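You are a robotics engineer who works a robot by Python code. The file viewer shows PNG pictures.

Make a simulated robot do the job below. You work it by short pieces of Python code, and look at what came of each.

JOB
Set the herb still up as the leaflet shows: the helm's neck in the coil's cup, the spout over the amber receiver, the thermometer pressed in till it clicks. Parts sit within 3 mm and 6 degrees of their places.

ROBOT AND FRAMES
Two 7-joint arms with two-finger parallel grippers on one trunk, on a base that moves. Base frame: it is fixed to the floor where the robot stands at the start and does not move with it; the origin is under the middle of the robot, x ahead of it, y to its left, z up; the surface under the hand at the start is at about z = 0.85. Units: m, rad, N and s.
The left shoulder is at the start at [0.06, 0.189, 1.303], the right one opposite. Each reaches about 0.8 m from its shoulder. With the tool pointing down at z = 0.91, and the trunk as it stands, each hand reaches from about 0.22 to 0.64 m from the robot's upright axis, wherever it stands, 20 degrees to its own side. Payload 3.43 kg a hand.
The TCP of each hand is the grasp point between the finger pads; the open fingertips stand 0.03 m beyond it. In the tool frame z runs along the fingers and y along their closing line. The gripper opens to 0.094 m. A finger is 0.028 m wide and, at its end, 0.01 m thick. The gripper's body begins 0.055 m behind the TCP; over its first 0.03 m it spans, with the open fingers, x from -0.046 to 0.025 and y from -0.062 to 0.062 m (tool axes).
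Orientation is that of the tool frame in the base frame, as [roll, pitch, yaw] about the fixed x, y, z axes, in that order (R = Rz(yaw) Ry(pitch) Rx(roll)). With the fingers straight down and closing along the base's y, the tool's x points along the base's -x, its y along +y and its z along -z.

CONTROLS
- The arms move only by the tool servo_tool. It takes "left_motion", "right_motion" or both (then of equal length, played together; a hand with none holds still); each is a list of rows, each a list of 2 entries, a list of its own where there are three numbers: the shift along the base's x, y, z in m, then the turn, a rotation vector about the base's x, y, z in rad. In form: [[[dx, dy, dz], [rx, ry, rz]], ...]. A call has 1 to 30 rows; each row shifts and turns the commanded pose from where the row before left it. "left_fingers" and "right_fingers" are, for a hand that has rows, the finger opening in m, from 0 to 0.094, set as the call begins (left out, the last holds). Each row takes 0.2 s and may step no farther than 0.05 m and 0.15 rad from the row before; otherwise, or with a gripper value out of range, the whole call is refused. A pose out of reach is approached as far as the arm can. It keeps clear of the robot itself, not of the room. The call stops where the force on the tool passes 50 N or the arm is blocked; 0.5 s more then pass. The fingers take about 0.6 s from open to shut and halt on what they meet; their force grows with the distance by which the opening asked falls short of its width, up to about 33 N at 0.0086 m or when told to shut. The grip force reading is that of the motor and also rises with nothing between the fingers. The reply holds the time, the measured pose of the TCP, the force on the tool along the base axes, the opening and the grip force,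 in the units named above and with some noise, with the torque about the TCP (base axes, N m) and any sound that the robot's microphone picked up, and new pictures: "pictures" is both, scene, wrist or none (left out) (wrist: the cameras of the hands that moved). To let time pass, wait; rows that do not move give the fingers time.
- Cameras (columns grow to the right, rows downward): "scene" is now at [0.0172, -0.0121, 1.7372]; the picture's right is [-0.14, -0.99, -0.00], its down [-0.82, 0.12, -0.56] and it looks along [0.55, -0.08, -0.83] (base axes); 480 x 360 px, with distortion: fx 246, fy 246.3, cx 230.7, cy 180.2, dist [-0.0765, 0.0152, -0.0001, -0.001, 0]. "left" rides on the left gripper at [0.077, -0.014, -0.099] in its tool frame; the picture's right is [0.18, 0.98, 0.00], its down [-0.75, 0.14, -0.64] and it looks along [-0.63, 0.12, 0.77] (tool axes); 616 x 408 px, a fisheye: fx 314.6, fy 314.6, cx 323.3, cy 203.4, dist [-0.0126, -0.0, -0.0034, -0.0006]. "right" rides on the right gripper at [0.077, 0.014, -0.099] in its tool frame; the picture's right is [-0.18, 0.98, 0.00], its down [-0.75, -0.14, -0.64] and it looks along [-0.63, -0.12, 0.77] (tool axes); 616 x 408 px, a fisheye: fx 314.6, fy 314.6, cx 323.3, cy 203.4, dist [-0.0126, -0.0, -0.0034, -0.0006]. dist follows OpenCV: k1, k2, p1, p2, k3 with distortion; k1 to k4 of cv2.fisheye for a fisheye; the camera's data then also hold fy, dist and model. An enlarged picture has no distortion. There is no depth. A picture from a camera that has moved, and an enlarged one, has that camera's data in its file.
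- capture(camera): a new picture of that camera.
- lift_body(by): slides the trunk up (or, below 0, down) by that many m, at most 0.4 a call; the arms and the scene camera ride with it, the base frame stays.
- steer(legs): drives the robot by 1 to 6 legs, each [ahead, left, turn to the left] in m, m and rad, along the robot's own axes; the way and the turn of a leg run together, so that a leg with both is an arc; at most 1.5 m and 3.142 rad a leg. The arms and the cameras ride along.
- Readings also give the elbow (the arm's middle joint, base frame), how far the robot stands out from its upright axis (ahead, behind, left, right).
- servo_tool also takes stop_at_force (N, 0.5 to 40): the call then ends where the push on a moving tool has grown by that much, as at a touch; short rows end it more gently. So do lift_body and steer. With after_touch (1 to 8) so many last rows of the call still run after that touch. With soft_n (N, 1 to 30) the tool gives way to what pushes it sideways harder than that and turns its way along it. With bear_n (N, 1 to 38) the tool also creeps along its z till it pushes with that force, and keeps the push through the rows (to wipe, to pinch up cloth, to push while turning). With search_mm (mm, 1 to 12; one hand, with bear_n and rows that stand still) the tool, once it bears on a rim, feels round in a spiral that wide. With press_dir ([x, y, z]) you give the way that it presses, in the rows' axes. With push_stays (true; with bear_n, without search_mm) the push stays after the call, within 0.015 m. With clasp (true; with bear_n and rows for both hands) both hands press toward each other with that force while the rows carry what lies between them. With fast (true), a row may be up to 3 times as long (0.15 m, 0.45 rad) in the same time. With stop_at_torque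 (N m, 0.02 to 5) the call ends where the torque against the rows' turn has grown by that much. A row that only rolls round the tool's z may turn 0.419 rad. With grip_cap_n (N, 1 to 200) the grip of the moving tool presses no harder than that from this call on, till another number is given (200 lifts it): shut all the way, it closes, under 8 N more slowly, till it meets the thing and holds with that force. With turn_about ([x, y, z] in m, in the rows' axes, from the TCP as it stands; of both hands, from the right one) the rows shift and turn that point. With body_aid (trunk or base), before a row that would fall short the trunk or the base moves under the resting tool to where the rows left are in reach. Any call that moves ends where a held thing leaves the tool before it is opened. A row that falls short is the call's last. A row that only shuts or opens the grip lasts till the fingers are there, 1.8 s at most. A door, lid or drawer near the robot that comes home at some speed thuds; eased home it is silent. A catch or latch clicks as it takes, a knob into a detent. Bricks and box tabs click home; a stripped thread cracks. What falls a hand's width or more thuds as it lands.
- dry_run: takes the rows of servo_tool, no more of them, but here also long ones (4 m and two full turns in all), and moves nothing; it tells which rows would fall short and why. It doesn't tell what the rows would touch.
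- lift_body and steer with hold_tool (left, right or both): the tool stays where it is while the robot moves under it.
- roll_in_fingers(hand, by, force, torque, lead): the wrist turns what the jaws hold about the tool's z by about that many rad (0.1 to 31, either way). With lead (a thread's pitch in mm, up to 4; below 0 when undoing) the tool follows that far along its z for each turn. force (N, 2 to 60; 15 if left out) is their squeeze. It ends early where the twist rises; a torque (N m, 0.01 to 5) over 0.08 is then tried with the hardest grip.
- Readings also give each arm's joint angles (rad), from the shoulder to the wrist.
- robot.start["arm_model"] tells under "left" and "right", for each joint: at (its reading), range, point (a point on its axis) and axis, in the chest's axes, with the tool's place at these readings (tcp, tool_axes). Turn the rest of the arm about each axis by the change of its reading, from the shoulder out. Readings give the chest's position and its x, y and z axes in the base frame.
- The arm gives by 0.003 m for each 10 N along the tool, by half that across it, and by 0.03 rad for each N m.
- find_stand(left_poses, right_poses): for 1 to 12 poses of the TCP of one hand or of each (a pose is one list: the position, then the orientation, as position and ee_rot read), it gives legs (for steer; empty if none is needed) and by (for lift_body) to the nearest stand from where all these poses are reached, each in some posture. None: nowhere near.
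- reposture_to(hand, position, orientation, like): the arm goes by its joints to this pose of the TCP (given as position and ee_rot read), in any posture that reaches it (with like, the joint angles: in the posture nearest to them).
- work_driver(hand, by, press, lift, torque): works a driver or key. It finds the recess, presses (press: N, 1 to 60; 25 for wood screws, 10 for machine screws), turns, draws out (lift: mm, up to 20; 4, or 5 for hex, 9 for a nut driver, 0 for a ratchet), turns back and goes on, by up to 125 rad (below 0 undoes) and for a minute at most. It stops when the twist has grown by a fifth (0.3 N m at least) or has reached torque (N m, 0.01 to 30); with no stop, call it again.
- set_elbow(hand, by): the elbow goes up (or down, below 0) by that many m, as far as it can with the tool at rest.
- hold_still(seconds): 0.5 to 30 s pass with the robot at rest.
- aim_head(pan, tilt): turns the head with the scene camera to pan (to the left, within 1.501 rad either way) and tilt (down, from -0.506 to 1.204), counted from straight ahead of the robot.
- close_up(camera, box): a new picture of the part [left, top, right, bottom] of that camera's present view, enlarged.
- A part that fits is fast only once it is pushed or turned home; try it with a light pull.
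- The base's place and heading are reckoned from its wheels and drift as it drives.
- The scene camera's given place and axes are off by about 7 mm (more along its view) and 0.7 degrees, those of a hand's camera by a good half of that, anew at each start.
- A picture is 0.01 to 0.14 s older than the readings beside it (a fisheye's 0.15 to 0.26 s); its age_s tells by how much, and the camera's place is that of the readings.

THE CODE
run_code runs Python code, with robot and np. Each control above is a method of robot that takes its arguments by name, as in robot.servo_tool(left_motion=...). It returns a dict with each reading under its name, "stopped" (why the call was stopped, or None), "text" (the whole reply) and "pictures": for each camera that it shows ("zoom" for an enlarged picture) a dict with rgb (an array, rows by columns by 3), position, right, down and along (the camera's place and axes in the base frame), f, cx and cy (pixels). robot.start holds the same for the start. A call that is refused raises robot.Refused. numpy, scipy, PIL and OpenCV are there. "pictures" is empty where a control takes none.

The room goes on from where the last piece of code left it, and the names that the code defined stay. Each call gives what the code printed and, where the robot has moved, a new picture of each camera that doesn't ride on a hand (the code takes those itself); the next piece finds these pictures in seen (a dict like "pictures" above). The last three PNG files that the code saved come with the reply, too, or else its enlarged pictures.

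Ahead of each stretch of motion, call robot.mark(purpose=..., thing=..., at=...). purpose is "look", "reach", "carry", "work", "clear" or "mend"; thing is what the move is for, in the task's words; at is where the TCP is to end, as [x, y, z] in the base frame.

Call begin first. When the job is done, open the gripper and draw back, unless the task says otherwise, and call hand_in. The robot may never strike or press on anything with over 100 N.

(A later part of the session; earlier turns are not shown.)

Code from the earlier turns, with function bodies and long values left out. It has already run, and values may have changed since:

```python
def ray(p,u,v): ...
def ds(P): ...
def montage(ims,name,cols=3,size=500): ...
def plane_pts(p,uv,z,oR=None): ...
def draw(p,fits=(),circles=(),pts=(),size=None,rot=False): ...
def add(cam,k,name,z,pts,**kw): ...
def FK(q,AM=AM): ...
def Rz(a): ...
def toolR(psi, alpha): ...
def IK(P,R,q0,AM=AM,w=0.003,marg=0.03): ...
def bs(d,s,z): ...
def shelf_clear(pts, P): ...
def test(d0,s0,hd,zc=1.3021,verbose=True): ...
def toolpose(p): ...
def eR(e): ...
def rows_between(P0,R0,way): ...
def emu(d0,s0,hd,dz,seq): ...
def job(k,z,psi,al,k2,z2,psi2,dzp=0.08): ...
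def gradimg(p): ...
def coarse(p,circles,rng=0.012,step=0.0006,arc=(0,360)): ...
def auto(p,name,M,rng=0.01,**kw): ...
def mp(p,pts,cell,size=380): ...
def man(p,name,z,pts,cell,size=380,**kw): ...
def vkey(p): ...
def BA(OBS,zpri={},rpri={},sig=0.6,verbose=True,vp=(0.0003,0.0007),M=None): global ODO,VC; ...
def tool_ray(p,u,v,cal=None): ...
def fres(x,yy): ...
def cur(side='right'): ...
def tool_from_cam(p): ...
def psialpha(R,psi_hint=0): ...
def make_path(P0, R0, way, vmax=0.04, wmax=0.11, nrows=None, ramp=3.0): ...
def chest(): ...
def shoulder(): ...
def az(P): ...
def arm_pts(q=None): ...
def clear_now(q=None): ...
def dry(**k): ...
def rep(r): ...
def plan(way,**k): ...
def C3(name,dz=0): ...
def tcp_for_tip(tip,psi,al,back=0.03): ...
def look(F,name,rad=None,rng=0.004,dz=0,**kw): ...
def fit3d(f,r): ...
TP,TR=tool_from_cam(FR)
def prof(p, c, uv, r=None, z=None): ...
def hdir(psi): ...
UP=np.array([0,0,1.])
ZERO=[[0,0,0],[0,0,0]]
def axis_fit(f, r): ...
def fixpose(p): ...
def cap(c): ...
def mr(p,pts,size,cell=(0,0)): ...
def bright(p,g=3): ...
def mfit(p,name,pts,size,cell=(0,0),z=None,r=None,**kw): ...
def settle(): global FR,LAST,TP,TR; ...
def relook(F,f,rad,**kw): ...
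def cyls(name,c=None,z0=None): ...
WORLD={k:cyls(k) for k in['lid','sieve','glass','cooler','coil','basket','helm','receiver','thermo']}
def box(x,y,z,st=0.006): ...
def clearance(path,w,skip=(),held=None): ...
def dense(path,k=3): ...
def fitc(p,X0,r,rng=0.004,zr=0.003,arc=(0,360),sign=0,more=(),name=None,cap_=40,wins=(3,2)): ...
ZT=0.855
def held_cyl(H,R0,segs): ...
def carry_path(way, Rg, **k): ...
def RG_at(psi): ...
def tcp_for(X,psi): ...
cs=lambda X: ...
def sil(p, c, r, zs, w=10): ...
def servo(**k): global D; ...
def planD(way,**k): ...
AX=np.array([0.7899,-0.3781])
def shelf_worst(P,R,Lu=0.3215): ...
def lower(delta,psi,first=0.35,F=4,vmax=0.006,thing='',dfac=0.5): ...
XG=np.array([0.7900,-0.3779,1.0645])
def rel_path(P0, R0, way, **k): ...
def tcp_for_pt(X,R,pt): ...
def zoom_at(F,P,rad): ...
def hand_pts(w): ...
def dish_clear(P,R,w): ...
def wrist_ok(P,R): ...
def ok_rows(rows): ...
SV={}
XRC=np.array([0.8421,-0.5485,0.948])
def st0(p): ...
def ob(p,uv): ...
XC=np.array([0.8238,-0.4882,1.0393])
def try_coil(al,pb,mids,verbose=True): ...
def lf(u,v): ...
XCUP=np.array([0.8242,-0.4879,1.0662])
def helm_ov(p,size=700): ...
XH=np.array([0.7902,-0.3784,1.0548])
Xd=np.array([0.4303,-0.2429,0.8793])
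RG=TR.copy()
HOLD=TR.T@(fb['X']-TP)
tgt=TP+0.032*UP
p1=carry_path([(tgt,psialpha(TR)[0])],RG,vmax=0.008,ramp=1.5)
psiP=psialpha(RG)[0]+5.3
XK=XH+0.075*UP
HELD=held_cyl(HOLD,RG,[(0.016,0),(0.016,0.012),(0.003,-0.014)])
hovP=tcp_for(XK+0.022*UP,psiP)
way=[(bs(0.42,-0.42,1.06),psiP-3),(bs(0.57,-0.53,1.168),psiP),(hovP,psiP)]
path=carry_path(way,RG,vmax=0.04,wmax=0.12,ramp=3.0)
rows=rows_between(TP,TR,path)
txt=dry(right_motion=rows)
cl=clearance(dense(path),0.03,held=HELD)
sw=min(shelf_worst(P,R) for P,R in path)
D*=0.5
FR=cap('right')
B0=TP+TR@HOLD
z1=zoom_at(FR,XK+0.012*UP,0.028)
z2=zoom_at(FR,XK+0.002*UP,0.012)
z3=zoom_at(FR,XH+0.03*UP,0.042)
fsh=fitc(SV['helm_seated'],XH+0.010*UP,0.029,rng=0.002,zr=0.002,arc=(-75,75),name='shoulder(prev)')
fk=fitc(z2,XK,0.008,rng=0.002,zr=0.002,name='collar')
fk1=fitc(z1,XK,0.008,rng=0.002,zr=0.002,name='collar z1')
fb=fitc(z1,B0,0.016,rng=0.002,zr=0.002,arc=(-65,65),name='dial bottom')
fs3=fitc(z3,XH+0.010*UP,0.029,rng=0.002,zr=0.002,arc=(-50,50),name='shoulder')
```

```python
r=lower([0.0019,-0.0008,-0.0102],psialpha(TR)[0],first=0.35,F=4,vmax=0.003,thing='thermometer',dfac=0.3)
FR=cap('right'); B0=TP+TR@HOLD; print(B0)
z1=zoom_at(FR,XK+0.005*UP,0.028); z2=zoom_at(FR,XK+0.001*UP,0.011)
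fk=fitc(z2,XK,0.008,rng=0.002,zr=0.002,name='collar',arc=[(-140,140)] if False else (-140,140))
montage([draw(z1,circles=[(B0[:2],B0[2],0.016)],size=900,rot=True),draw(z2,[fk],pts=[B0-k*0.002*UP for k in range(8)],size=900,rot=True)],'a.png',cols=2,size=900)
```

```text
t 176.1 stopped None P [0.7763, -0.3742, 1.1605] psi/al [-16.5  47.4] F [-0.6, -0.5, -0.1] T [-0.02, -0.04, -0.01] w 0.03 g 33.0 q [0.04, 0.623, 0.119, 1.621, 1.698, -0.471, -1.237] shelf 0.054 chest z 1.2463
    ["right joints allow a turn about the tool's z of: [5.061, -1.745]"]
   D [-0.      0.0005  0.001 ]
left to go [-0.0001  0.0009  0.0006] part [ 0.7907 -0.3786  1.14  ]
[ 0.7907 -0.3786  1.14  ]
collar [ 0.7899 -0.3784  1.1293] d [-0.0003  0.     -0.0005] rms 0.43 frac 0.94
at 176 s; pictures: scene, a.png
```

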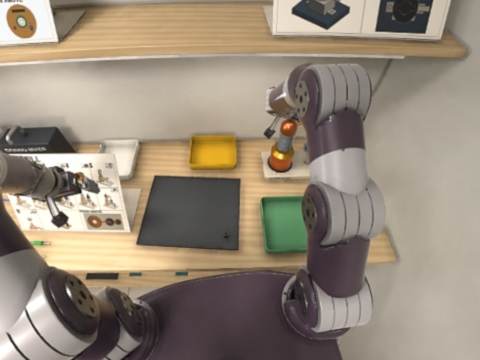

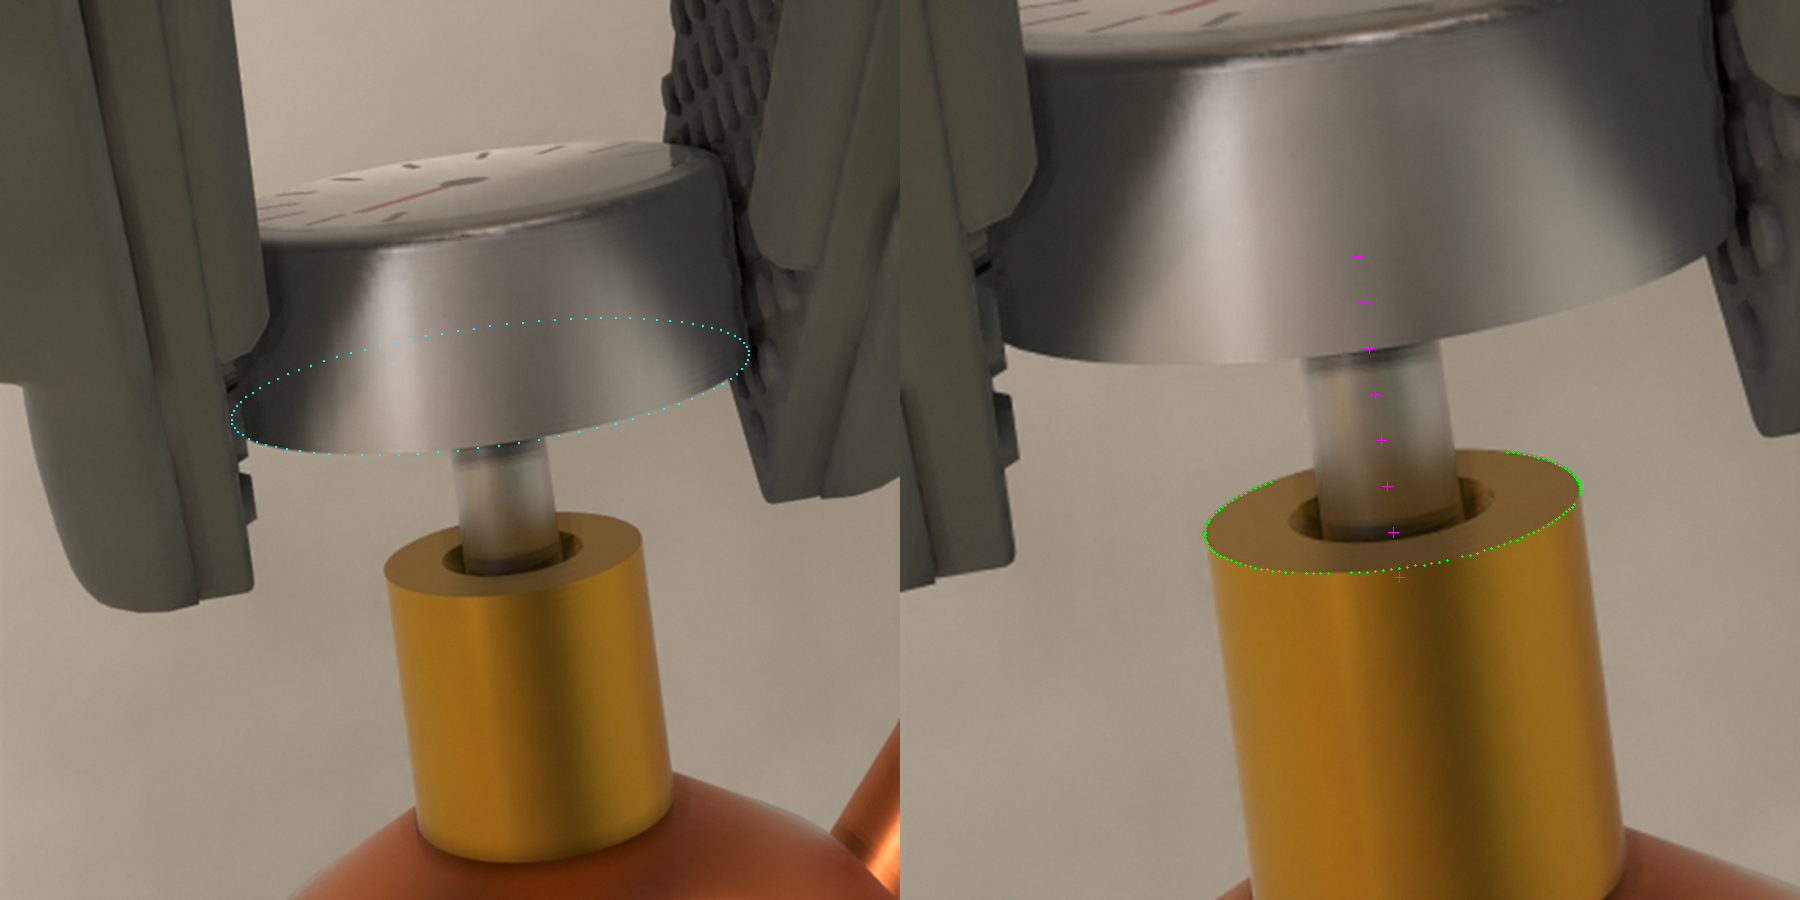

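```python
fw=np.r_[hdir(psialpha(TR)[0])[:2],0]
steps=[0.002]*5+[0.0015,0.0012,0.001]
rows=[[(-s*UP+(0.25*s*fw if i>=5 else 0)).tolist(),[0,0,0]] for i,s in enumerate(steps)]
robot.mark(purpose='work',thing='thermometer',at=(TP-0.0107*UP).tolist())
r=servo(right_motion=rows+[ZERO]*2,stop_at_force=12); print(r['text'])
FR=cap('right'); B0=TP+TR@HOLD; print(B0)
z1=zoom_at(FR,XK,0.028); z3=zoom_at(FR,XH+0.03*UP,0.05)
montage([draw(z1,circles=[(B0[:2],B0[2],0.016),(XK[:2],XK[2]-0.0005,0.008)],size=900,rot=True),draw(z3,size=900,rot=True)],'a.png',cols=2,size=900)
```

```text
t 178.3 stopped None P [0.7779, -0.3745, 1.1517] psi/al [-16.4  47.8] F [-0.7, -1.3, 5.2] T [-0.07, -0.06, 0.0] w 0.03 g 33.6 q [0.038, 0.634, 0.141, 1.611, 1.642, -0.469, -1.175] shelf 0.06 chest z 1.2464
    ["right joints allow a turn about the tool's z of: [5.061, -1.745]"]
   D [-0.0007  0.0005 -0.0039]
t: 178.3
left_position: [0.3299, 0.1545, 1.1399]
left_ee_rot: [-3.141, 0.436, -2.607]
left_ft_force: [0.0, 0.0, -0.5]
left_mean force: [-0.09, -0.45, -0.24]
left_torque: [0.02, 0.0, -0.01]
left_gripper_width: 0.0941
left_finger_force: 0.0
left_joint angles: [0.536, -0.042, 0.663, 1.829, 0.546, 0.333, -0.895]
left_elbow: [0.1382, -0.0499, 1.5131]
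right_position: [0.7779, -0.3745, 1.1517]
right_ee_rot: [-3.139, 0.835, 2.858]
right_ft_force: [-0.7, -1.3, 5.2]
right_mean force: [-0.63, -1.03, 5.69]
right_torque: [-0.07, -0.06, 0.0]
right_gripper_width: 0.03
right_finger_force: 33.6
right_joint angles: [0.038, 0.634, 0.141, 1.611, 1.642, -0.469, -1.175]
right_elbow: [0.4338, -0.4071, 1.4619]
right joints allow a turn about the tool's z of: [5.061, -1.745]
trunk travel left (down, up): [-0.818, 0.172]
robot x, y, heading: [0.0924, -0.3401, 0.405]
stands out: [0.658, 0.23, 0.423, 0.342]
chest position: [0.0908, -0.339, 1.2464]
chest axes: [[0.9185, 0.3954, -0.0007], [-0.3954, 0.9185, -0.0005], [0.0005, 0.0007, 1.0]]
head pan, tilt: [-0.141, 0.976]
[ 0.7924 -0.3789  1.1313]
at 178 s; pictures: scene, a.png
```

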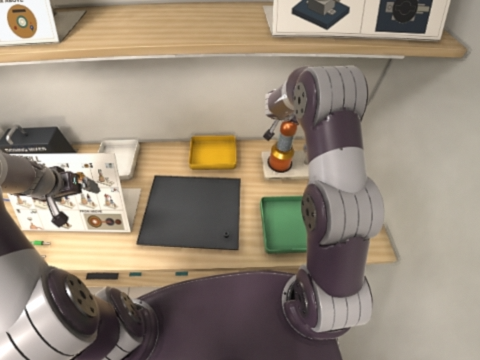

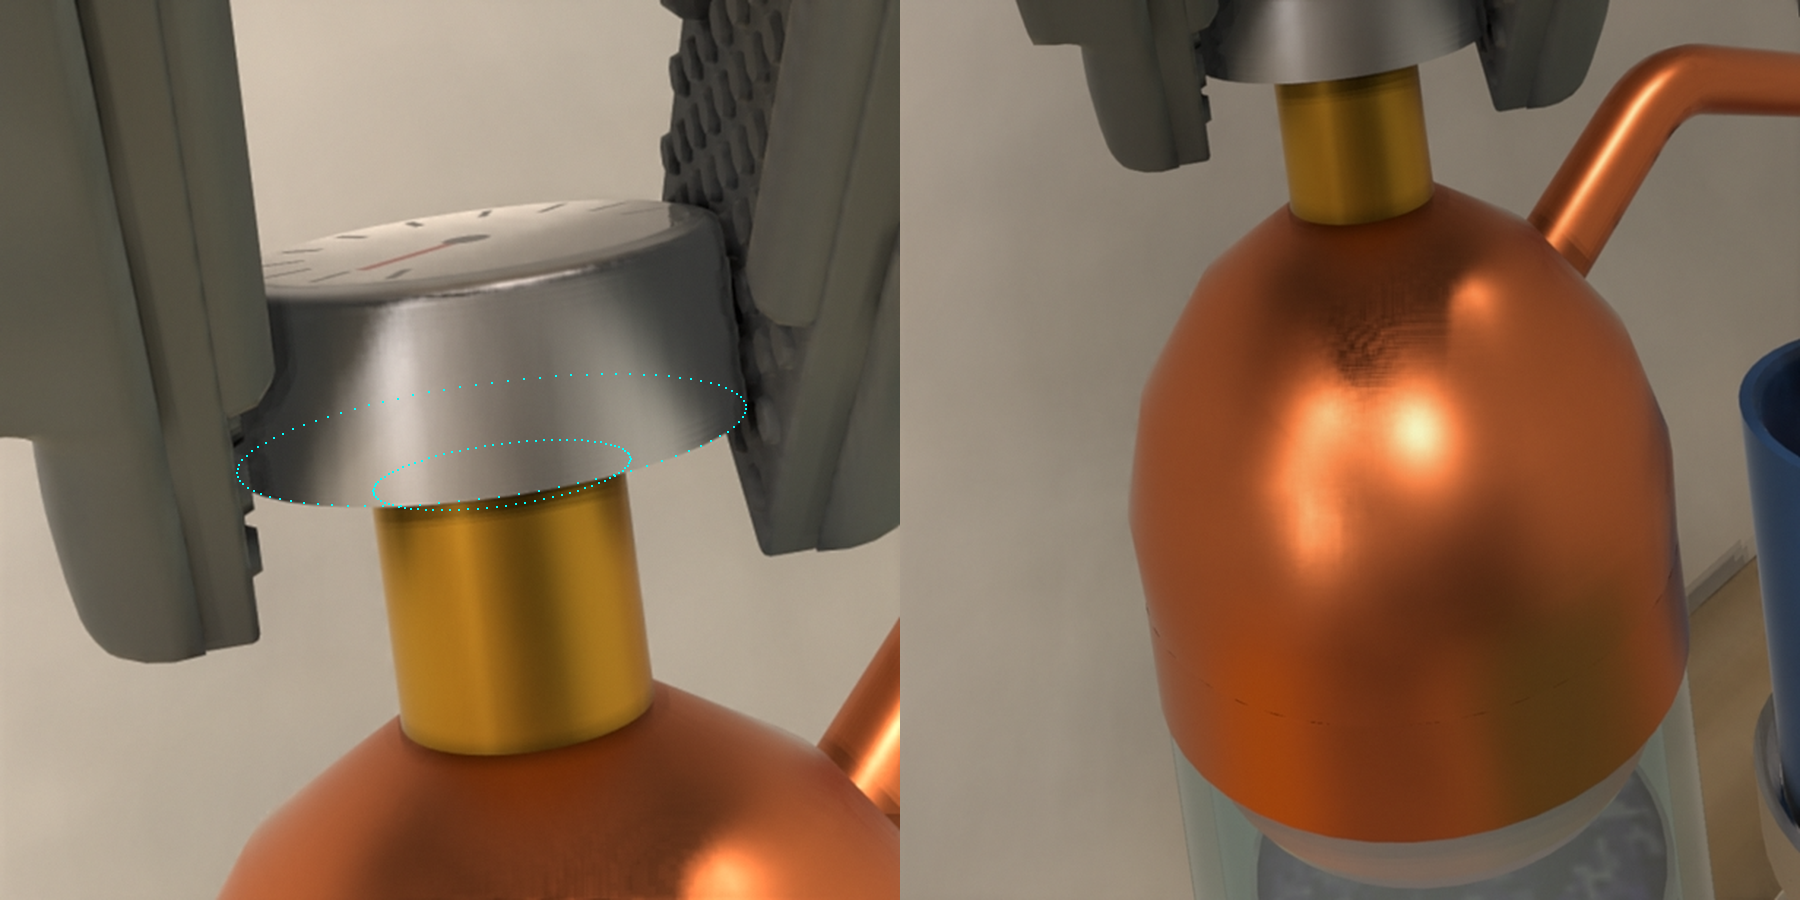

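```python
rows=[[(-0.001*UP).tolist(),[0,0,0]] for i in range(5)]
robot.mark(purpose='work',thing='thermometer',at=(TP-0.002*UP).tolist())
r=servo(right_motion=rows+[ZERO]*2,stop_at_force=14); print([l for l in r['text'].split('\n') if not l.startswith(('left_','chest','head','trunk','robot x','stands'))])
FR=cap('right'); B0=TP+TR@HOLD; print(B0)
zprev=z1; z1=zoom_at(FR,XK,0.028); z3=zoom_at(FR,XH+0.03*UP,0.05)
montage([draw(z1,circles=[(B0[:2],B0[2],0.016),(XK[:2],XK[2]-0.0005,0.008)],size=900,rot=True),draw(z3,size=900,rot=True)],'a.png',cols=2,size=900)
```

```text
t 179.9 stopped None P [0.7766, -0.374, 1.1493] psi/al [-16.3  48.1] F [-0.5, -1.0, 12.2] T [-0.1, -0.11, -0.03] w 0.03 g 33.5 q [0.038, 0.635, 0.152, 1.607, 1.616, -0.471, -1.147] shelf 0.063 chest z 1.2457
    ["right joints allow a turn about the tool's z of: [5.061, -1.92]", 'heard: snap']
   D [ 0.0006  0.     -0.0065]
['t: 179.9', 'right_position: [0.7766, -0.374, 1.1493]', 'right_ee_rot: [3.141, 0.84, 2.856]', 'right_ft_force: [-0.5, -1.0, 12.2]', 'right_mean force: [-0.29, -1.11, 12.66]', 'right_torque: [-0.1, -0.11, -0.03]', 'right_gripper_width: 0.03', 'right_finger_force: 33.5', 'right_joint angles: [0.038, 0.635, 0.152, 1.607, 1.616, -0.471, -1.147]', 'right_elbow: [0.4336, -0.4088, 1.4622]', "right joints allow a turn about the tool's z of: [5.061, -1.92]", 'heard: snap']
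[ 0.7912 -0.3784  1.129 ]
at 180 s; pictures: scene, a.png
```

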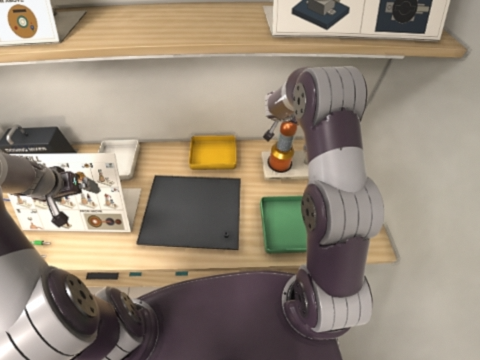

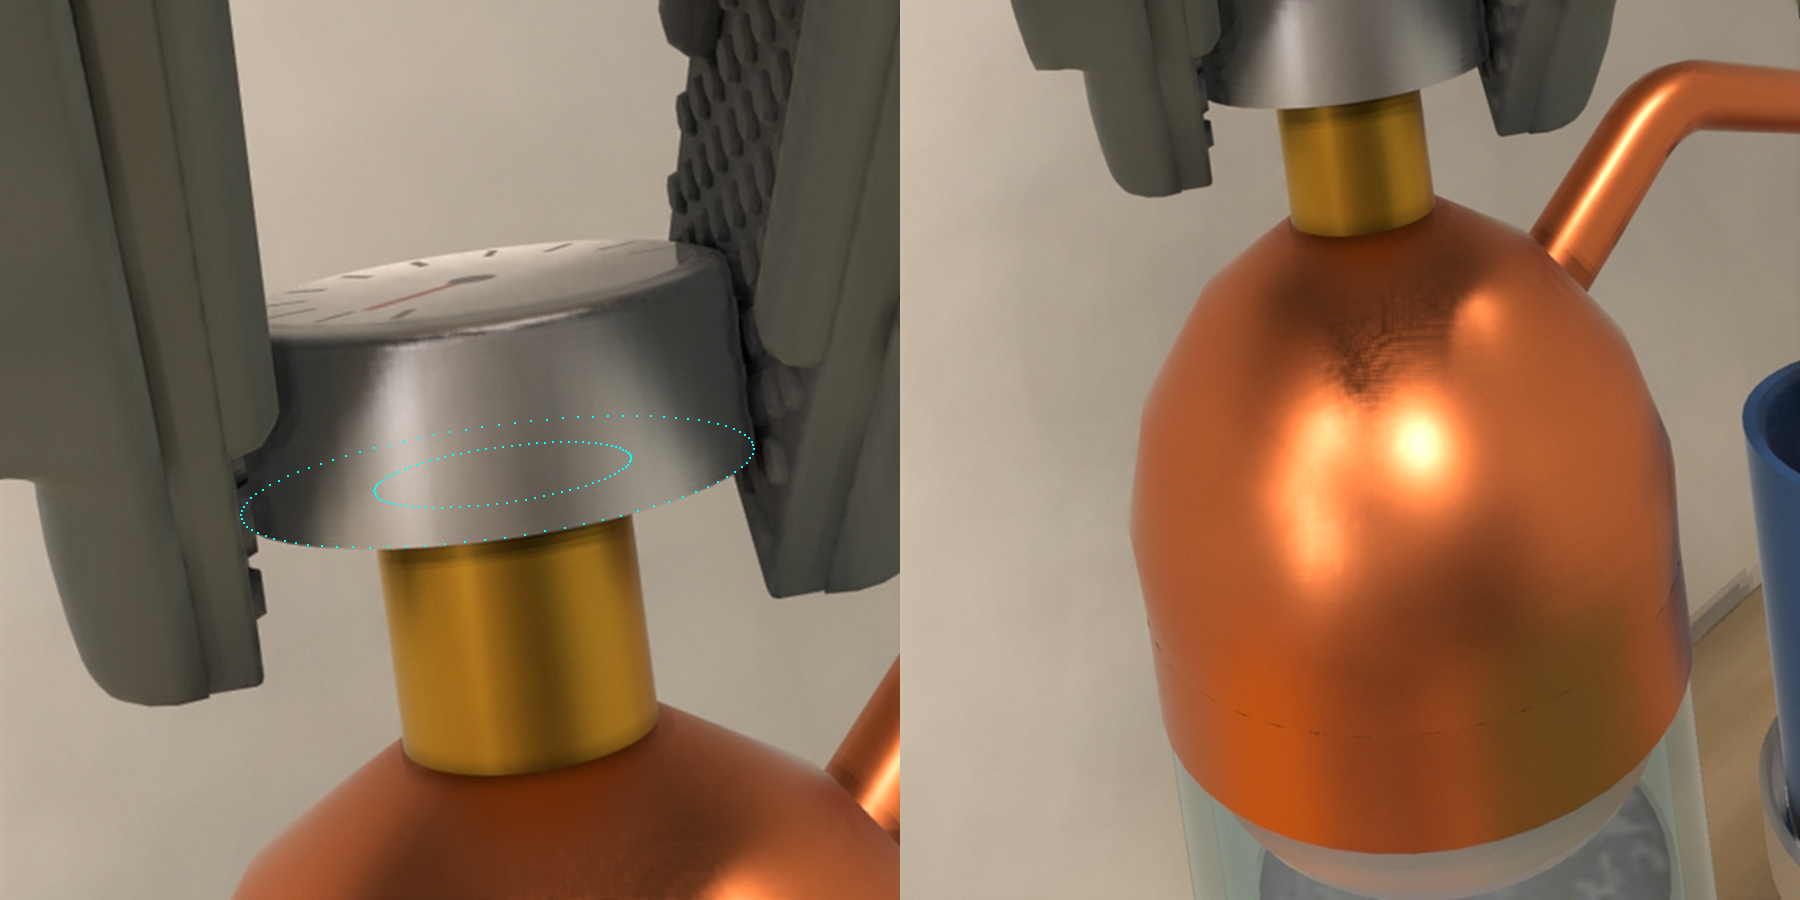

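```python
def seat(z1,z3=None):
    B=TP+TR@HOLD
    fb=fitc(z1,B,0.016,rng=0.002,zr=0,arc=(-60,60),name='dial bottom')
    Xb=plane_pts(z1,fb['uv'],B[2]); 
    # heights of the front edges, taking both circles on the dial's axis
    out=[]
    for f,rr in ((fb,0.016),(fitc(z1,B-0.015*UP,0.008,rng=0.003,zr=0,arc=(-60,60),name='collar base'),0.008)):
        zz=np.arange(B[2]-0.022,B[2]+0.005,0.00005); e=[np.mean(np.linalg.norm(plane_pts(z1,f['uv'],z)[:,:2]-B[:2],axis=1)-rr) for z in zz]
        out.append(zz[np.argmin(np.abs(e))]); fs_.append(f)
    print('dial underside %.4f collar base %.4f apart %.4f'%(out[0],out[1],out[0]-out[1])); return out
fs_=[]; s0=seat(z1)
# the collar's own length from the earlier side view
pc_=SV['collar']; Xc=np.array([0.7886,-0.3769]); 
for uv in [(1513-1200,261),(1537-1200,441)]:
    o,d=ray(pc_,*mr(pc_,[uv],600)[0]); L=np.linalg.norm(Xc-o[:2])-0.008; print(o+d*L/np.linalg.norm(d[:2]))
draw(z1,fs_,size=900,rot=True).save('a.png'); zP=z1; zP3=z3
```

```text
dial bottom [ 0.7911 -0.3783  1.1289] d [-0.0001  0.0001 -0.0001] rms 0.62 frac 0.84
collar base [ 0.7909 -0.3783  1.113 ] d [-0.0003  0.0001 -0.001 ] rms 0.48 frac 0.90
dial underside 1.1227 collar base 1.1128 apart 0.0099
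[ 0.7807 -0.3748  1.1277]
[ 0.7807 -0.3747  1.1124]
at 180 s; pictures: a.png
```

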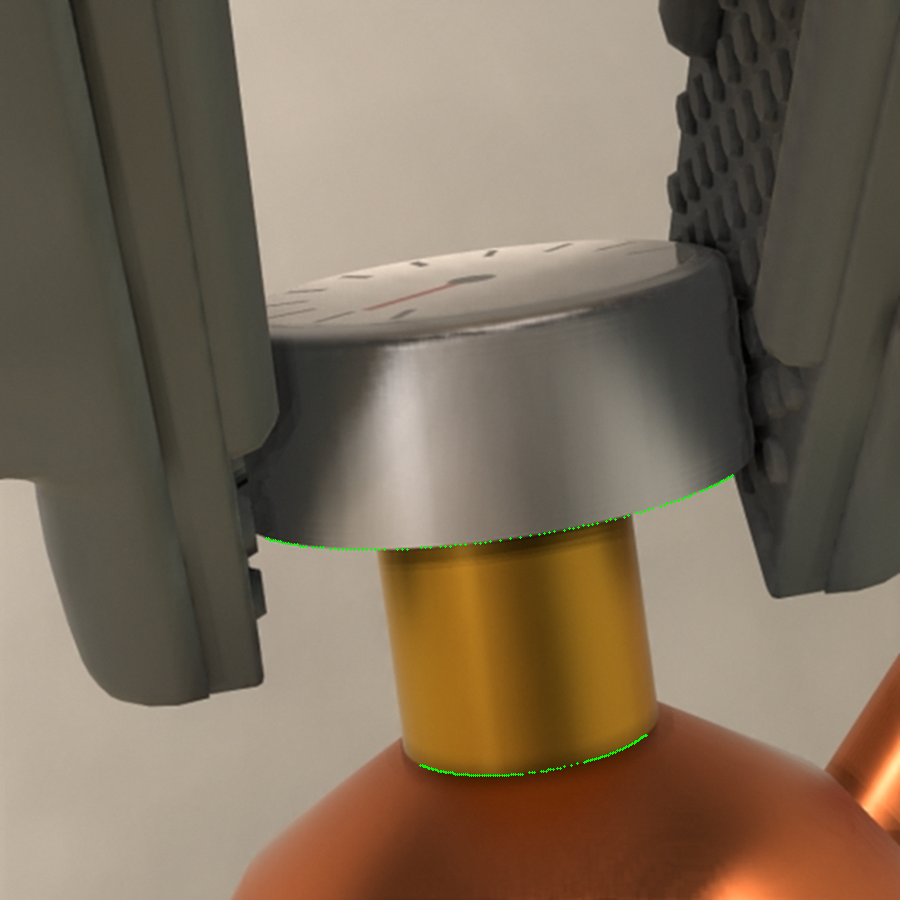

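```python
zseat=TP[2]; robot.mark(purpose='work',thing='thermometer',at=(TP+0.0015*UP).tolist())
rows=[[(s*UP).tolist(),[0,0,0]] for s in (0.003,0.0025,0.0015,0.001)]
r=servo(right_motion=rows+[ZERO]*3); print([l for l in r['text'].split('\n') if 'right_mean' in l or 'heard' in l], TP[2]-zseat)
FR=cap('right'); B0=TP+TR@HOLD; print(B0)
z1=zoom_at(FR,XK,0.028); z3=zoom_at(FR,XH+0.03*UP,0.05); z4=zoom_at(FR,XG-0.026*fw,0.012)
fb=fitc(z1,B0,0.016,rng=0.002,zr=0,arc=(-60,60),name='dial bottom'); fc=fitc(z1,B0-0.016*UP,0.008,rng=0.003,zr=0,arc=(-60,60),name='collar base'); print(fb['X'][2]-fc['X'][2])
montage([draw(z1,[fb,fc],size=600,rot=True),draw(z3,size=600,rot=True),draw(z4,size=600,rot=True)],'a.png',cols=3,size=600)
```

```text
t 181.4 stopped None P [0.7773, -0.3741, 1.15] psi/al [-16.4  47.6] F [0.8, -0.6, -0.4] T [0.05, -0.02, 0.0] w 0.03 g 33.0 q [0.04, 0.635, 0.138, 1.611, 1.651, -0.466, -1.185] shelf 0.06 chest z 1.2464
    ["right joints allow a turn about the tool's z of: [5.061, -1.745]"]
   D [-0.0001  0.0001  0.0008]
['right_mean force: [-0.59, -0.27, -0.39]'] 0.0006999999999999229
[ 0.7917 -0.3786  1.1295]
dial bottom [ 0.7917 -0.3783  1.1296] d [0.     0.0003 0.0001] rms 0.69 frac 0.89
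collar base [ 0.7916 -0.3785  1.1134] d [-0.0001  0.0001 -0.0001] rms 0.49 frac 0.88
0.01616132685303917
at 181 s; pictures: scene, a.png
```

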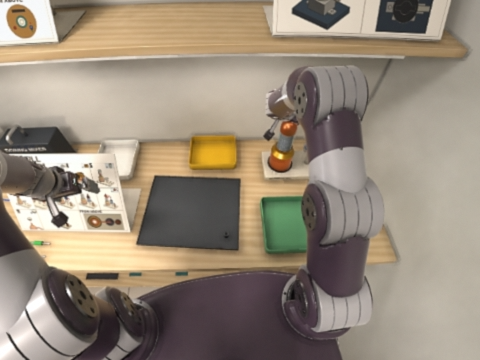

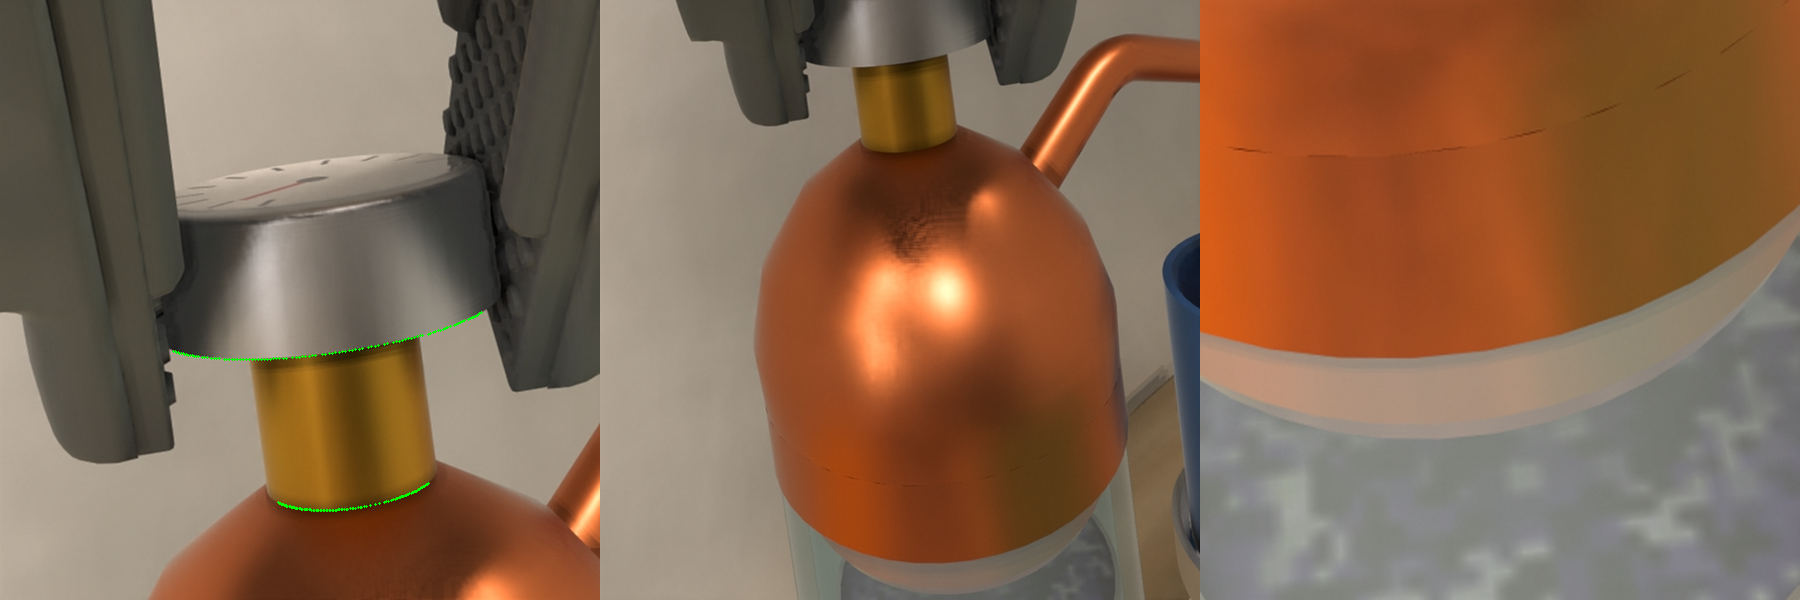

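```python
r=servo(right_motion=[[(0.0013*UP).tolist(),[0,0,0]]]+[ZERO]*3); print([l for l in r['text'].split('\n') if 'right_mean' in l or 'heard' in l], TP[2]-zseat)
FR=cap('right'); B0=TP+TR@HOLD; print(B0)
z1=zoom_at(FR,XK,0.028); z3=zoom_at(FR,XH+0.03*UP,0.05); z5=zoom_at(FR,XCUP,0.025)
fb=fitc(z1,B0,0.016,rng=0.002,zr=0,arc=(-60,60),name='dial bottom'); fc=fitc(z1,B0-0.016*UP,0.008,rng=0.003,zr=0,arc=(-60,60),name='collar base'); print(fb['X'][2]-fc['X'][2])
montage([draw(z1,[fb,fc],size=600,rot=True),draw(z3,size=600,rot=True),draw(z5,size=600,rot=True)],'a.png',cols=3,size=600)
```

```text
t 182.3 stopped None P [0.7775, -0.3749, 1.1518] psi/al [-16.3  47.4] F [0.1, 0.6, -1.3] T [0.04, 0.06, -0.04] w 0.03 g 32.6 q [0.04, 0.634, 0.134, 1.614, 1.662, -0.468, -1.196] shelf 0.059 chest z 1.2464
    ["right joints allow a turn about the tool's z of: [5.061, -1.745]"]
   D [-0.0003  0.0009  0.0003]
['right_mean force: [0.1, -0.09, -1.35]'] 0.0024999999999999467
[ 0.7919 -0.3793  1.1313]
dial bottom [ 0.7919 -0.3791  1.1314] d [0.     0.0002 0.0001] rms 0.63 frac 0.72
collar base [ 0.7919 -0.3793  1.1151] d [-0.      0.     -0.0002] rms 0.59 frac 0.85
0.016227787941309746
at 182 s; pictures: scene, a.png
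```

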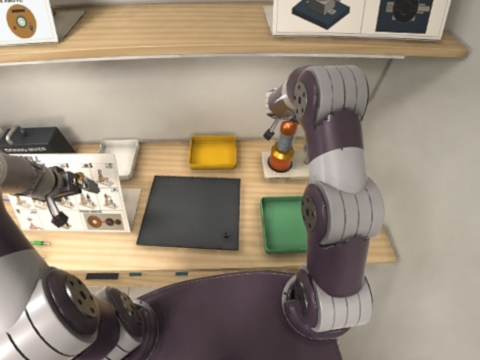

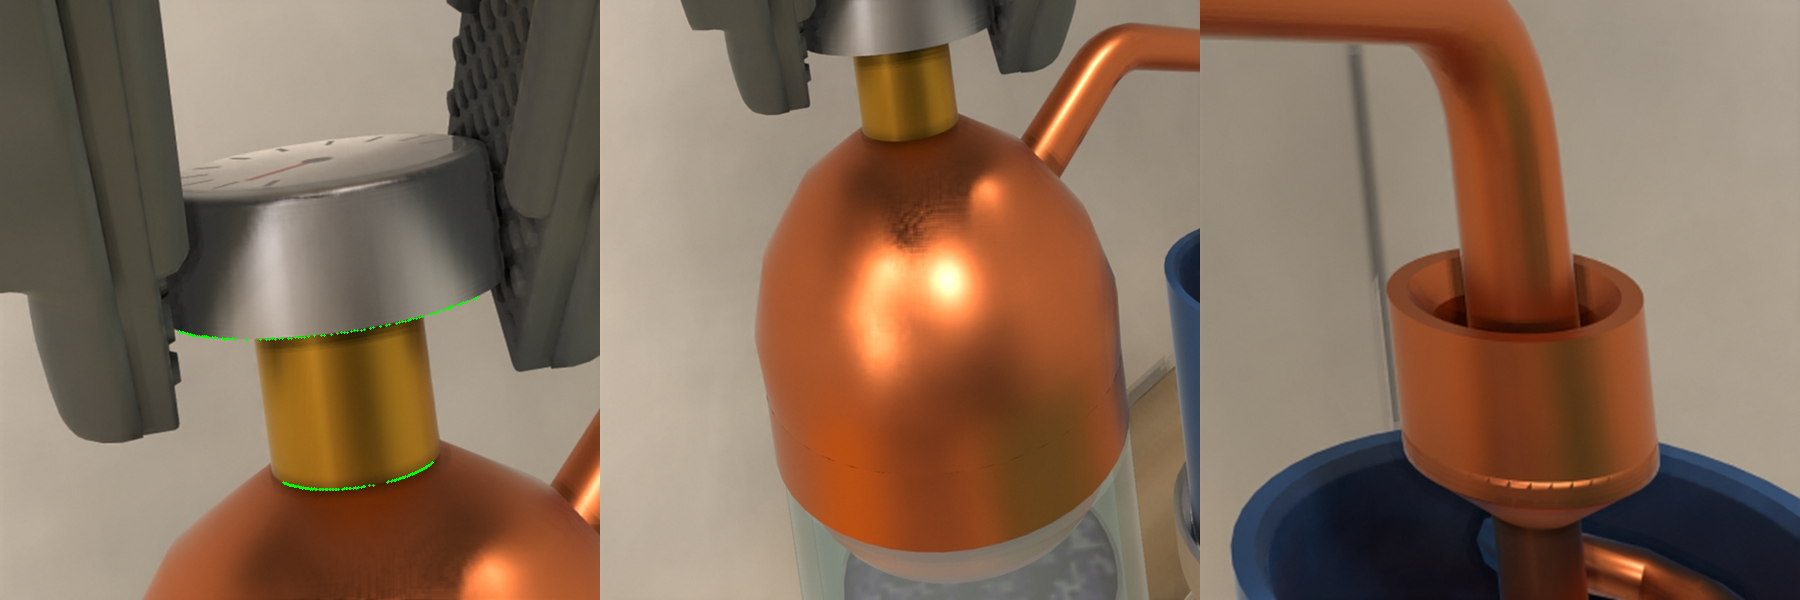

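```python
robot.mark(purpose='work',thing='thermometer',at=(TP-0.002*UP).tolist())
rows=[[[-0.0005,0.0002,-0.0008],[0,0,0]],[[-0.0003,0.0001,-0.0012],[0,0,0]],[[0,0,-0.001],[0,0,0]],[[0,0,-0.0008],[0,0,0]]]
r=servo(right_motion=rows+[ZERO]*2,stop_at_force=7); print([l for l in r['text'].split('\n') if 'right_mean' in l or 'heard' in l], TP[2]-zseat)
FR=cap('right'); B0=TP+TR@HOLD; print(B0)
z1=zoom_at(FR,XK,0.028); z3=zoom_at(FR,XH+0.03*UP,0.05); z5=zoom_at(FR,XCUP,0.025)
fb=fitc(z1,B0,0.016,rng=0.002,zr=0,arc=(-60,60),name='dial bottom'); fc=fitc(z1,B0-0.016*UP,0.008,rng=0.003,zr=0,arc=(-60,60),name='collar base'); print(fb['X'][2]-fc['X'][2])
montage([draw(z1,[fb,fc],size=600,rot=True),draw(z3,size=600,rot=True),draw(z5,size=600,rot=True)],'a.png',cols=3,size=600)
WORLD['thermo']=[('thermo',XH[:2].copy(),0.016,1.129,1.142)]
ps0=psialpha(TR)[0]; back=TP-0.075*fw+0.005*UP
pathR=make_path(TP,TR,[(back,ps0,48)],vmax=0.025,ramp=2.0)
for w in (0.05,0.06,0.07): print(w,clearance(dense(pathR),w))
```

```text
t 183.7 stopped None P [0.7761, -0.3733, 1.1507] psi/al [-16.5  47.7] F [-0.4, -0.5, 3.8] T [-0.07, -0.04, -0.03] w 0.03 g 32.9 q [0.037, 0.635, 0.143, 1.611, 1.641, -0.471, -1.173] shelf 0.061 chest z 1.2458
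    ["right joints allow a turn about the tool's z of: [5.061, -1.745]"]
   D [ 0.0003 -0.0004 -0.0024]
['right_mean force: [-0.35, -0.8, 3.15]'] 0.0014000000000000679
[ 0.7905 -0.3778  1.1303]
dial bottom [ 0.7906 -0.3776  1.1303] d [ 0.      0.0003 -0.    ] rms 0.64 frac 0.83
collar base [ 0.7904 -0.3778  1.1141] d [-0.0001  0.     -0.0001] rms 0.52 frac 0.85
0.01613183854546474
0.05 {('helm', 'fing'): 0.012, ('thermo', 'fing'): 0.008}
0.06 {('helm', 'fing'): 0.016, ('thermo', 'fing'): 0.013}
0.07 {('helm', 'fing'): 0.02, ('thermo', 'fing'): 0.018}
at 184 s; pictures: scene, a.png
```

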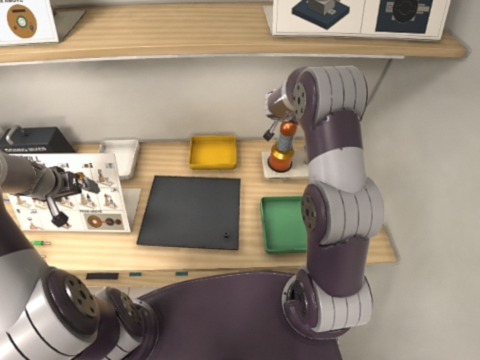

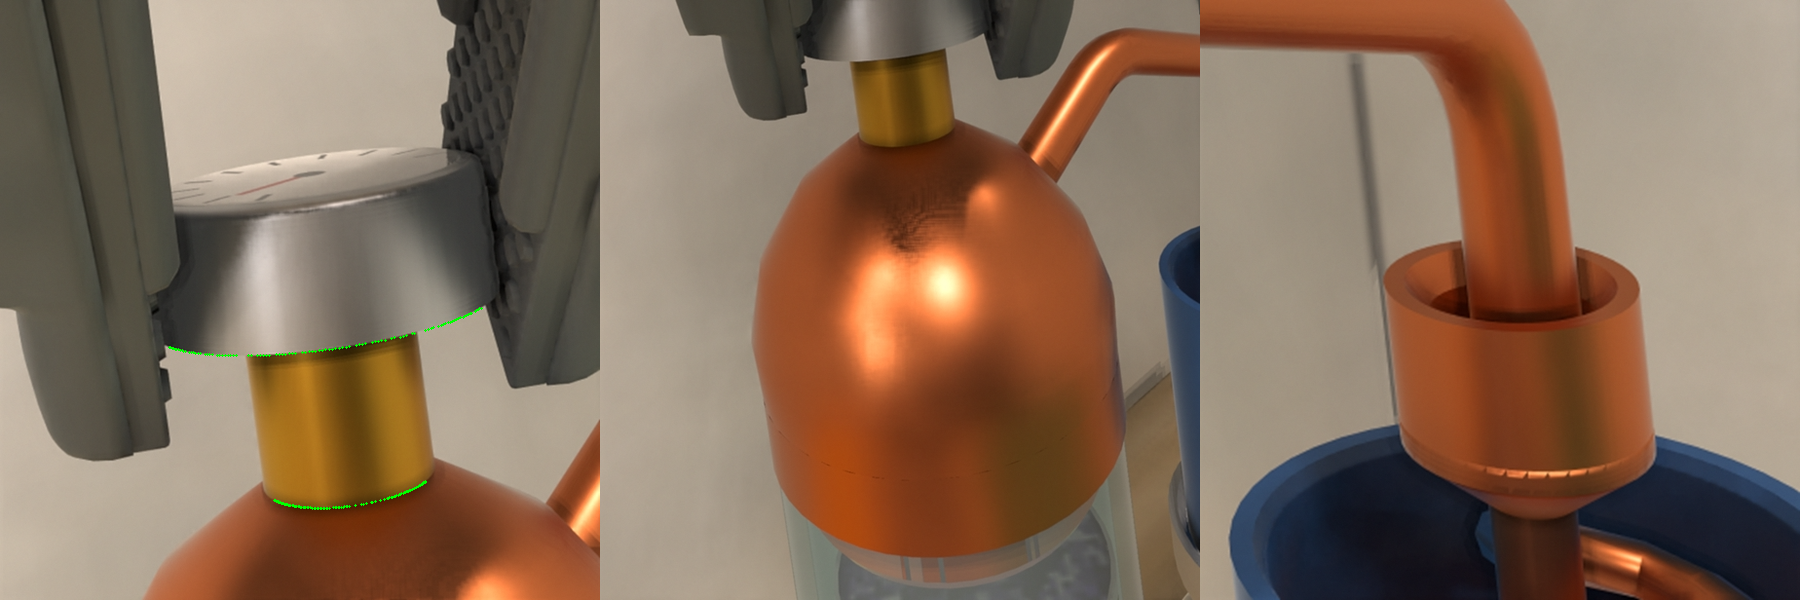

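```python
end=bs(0.47,-0.465,1.135)
way=[(TP-0.06*fw+0.003*UP,ps0,48),(end,ps0-3,48)]
path=make_path(TP,TR,way,vmax=0.035,ramp=3.0); rows=[ZERO]*2+rows_between(TP,TR,path)+[ZERO]
txt=dry(right_motion=rows); cl=clearance(dense(path),0.085); sw=min(shelf_worst(P,R) for P,R in path); print(len(rows),ok_rows(rows),txt,cl,sw)
assert 'every row' in txt and ok_rows(rows) and sw>0.035 and min(list(cl.values())+[1])>0.012
robot.mark(purpose='clear',thing='thermometer',at=end.tolist())
r=servo(right_motion=rows,right_fingers=0.085)
FR=cap('right'); zA=zoom_at(FR,np.array([0.81,-0.45,1.01]),0.17)
FS=cap('scene'); zs=robot.close_up(camera='scene',box=[255,100,345,185])['pictures']['zoom']
montage([draw(zA,size=900,rot=True),zs],'a.png',cols=2,size=900); draw(FR,size=1000,rot=True).save('b.png')
```

```text
12 True every row is in reach {} 0.067
t 186.9 stopped None P [0.5806, -0.3196, 1.1333] psi/al [-19.4  48.1] F [0.4, 0.7, 0.8] T [-0.01, 0.0, 0.01] w 0.0847 g 0.1 q [-0.389, 0.26, 0.398, 2.059, 1.553, -0.738, -0.585] shelf 0.196 chest z 1.2457
    ["right joints allow a turn about the tool's z of: [4.014, -2.443]"]
   D [-0.0013  0.     -0.0007]
at 187 s; pictures: scene, a.png, b.png
```

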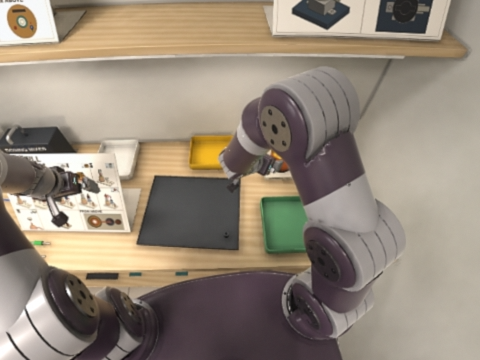

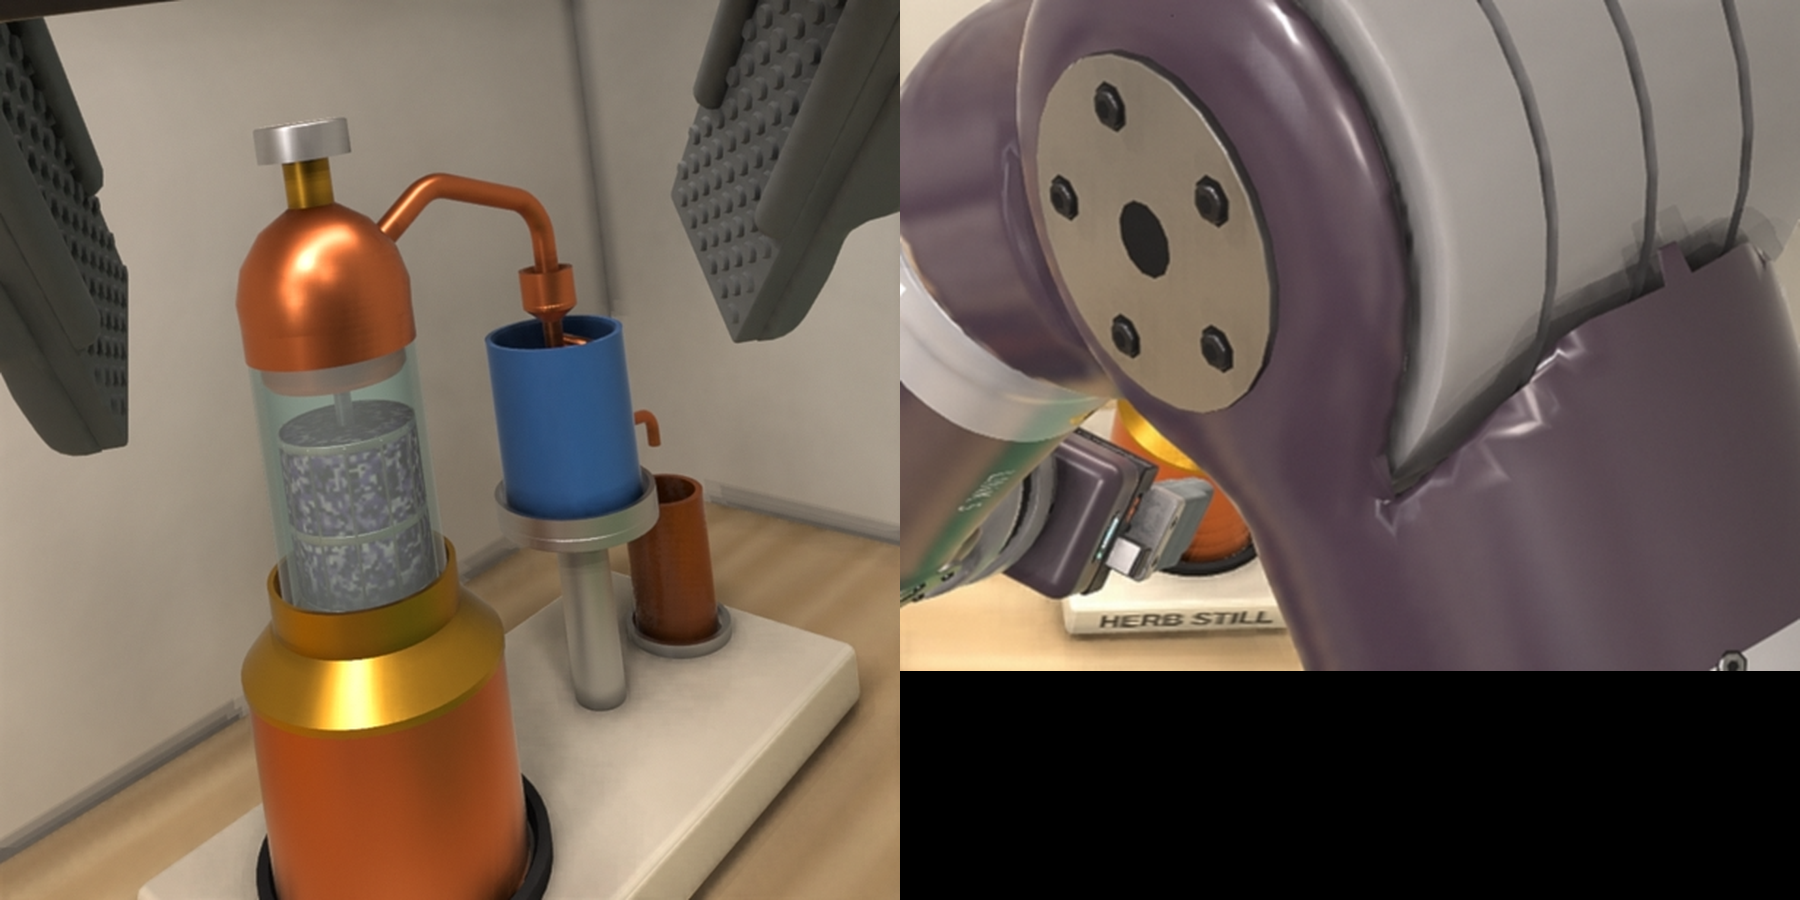

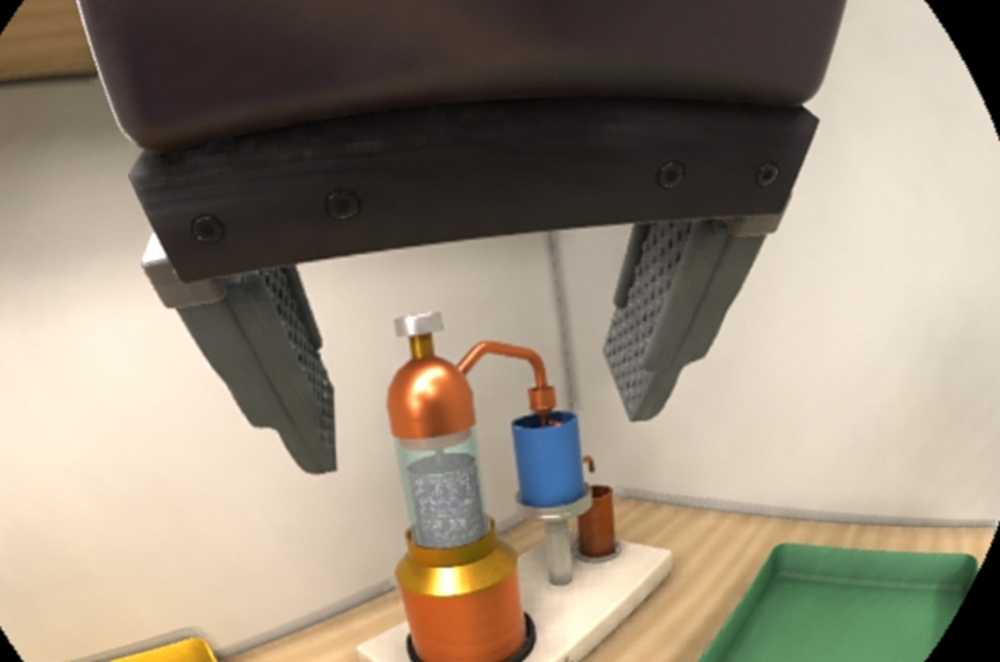

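```python
zt=zoom_at(FR,XK,0.025); zh=zoom_at(FR,XG+0.02*UP,0.055); zl=zoom_at(FR,np.r_[XG[:2],0.945],0.07); zc=zoom_at(FR,np.r_[XC[:2],1.03],0.06); zr=zoom_at(FR,np.r_[XRC[:2],0.93],0.055)
A2=np.array(AX[:2])
for nm,p,c,rr,zs_ in [('dial',zt,A2,0.016,np.arange(1.132,1.139,0.001)),('collar',zt,A2,0.008,np.arange(1.116,1.126,0.001)),('helm',zh,A2,0.029,np.arange(1.066,1.073,0.001)),('glass',zh,A2,0.029,np.arange(1.04,1.06,0.002)),
    ('lid neck',zl,A2,0.033,np.arange(0.977,0.985,0.001)),('boiler',zl,A2,0.045,np.arange(0.90,0.94,0.004)),('cooler',zc,XC[:2],0.029,np.arange(0.995,1.035,0.004)),('cup',zc,XC[:2],0.0115,np.arange(1.053,1.064,0.001)),('receiver',zr,XRC[:2],0.019,np.arange(0.895,0.915,0.002))]:
    print(nm,end=' '); sil(p,c,rr,zs_)
fsh=fitc(zh,XG,0.029,rng=0.002,zr=0.002,arc=(-75,75),name='helm shoulder'); fco=fitc(zc,XC,0.029,rng=0.002,zr=0.002,name='cooler top')
montage([draw(zt,size=600,rot=True),draw(zh,size=600,rot=True),draw(zl,size=600,rot=True),draw(zc,size=600,rot=True),draw(zr,pts=[np.r_[XRC[:2],z] for z in (0.948,0.958,0.968)],size=600,rot=True)],'a.png',cols=3,size=600)
```

```text
dial lateral -0.0001 dr -0.0001
collar lateral -0.0001 dr -0.0001
helm lateral -0.0001 dr 0.0003
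glass lateral 0.0001 dr -0.0004
lid neck lateral 0.0003 dr -0.0003
boiler lateral 0.0002 dr -0.0001
cooler lateral 0.0000 dr -0.0004
cup lateral -0.0002 dr -0.0002
receiver lateral 0.0011 dr -0.0003
helm shoulder [ 0.7861 -0.3769  1.0658] d [-0.0039  0.001   0.0013] rms 0.57 frac 0.98
cooler top [ 0.8258 -0.4895  1.0393] d [ 0.002  -0.0013  0.    ] rms 0.47 frac 0.62
at 187 s; pictures: a.png
```

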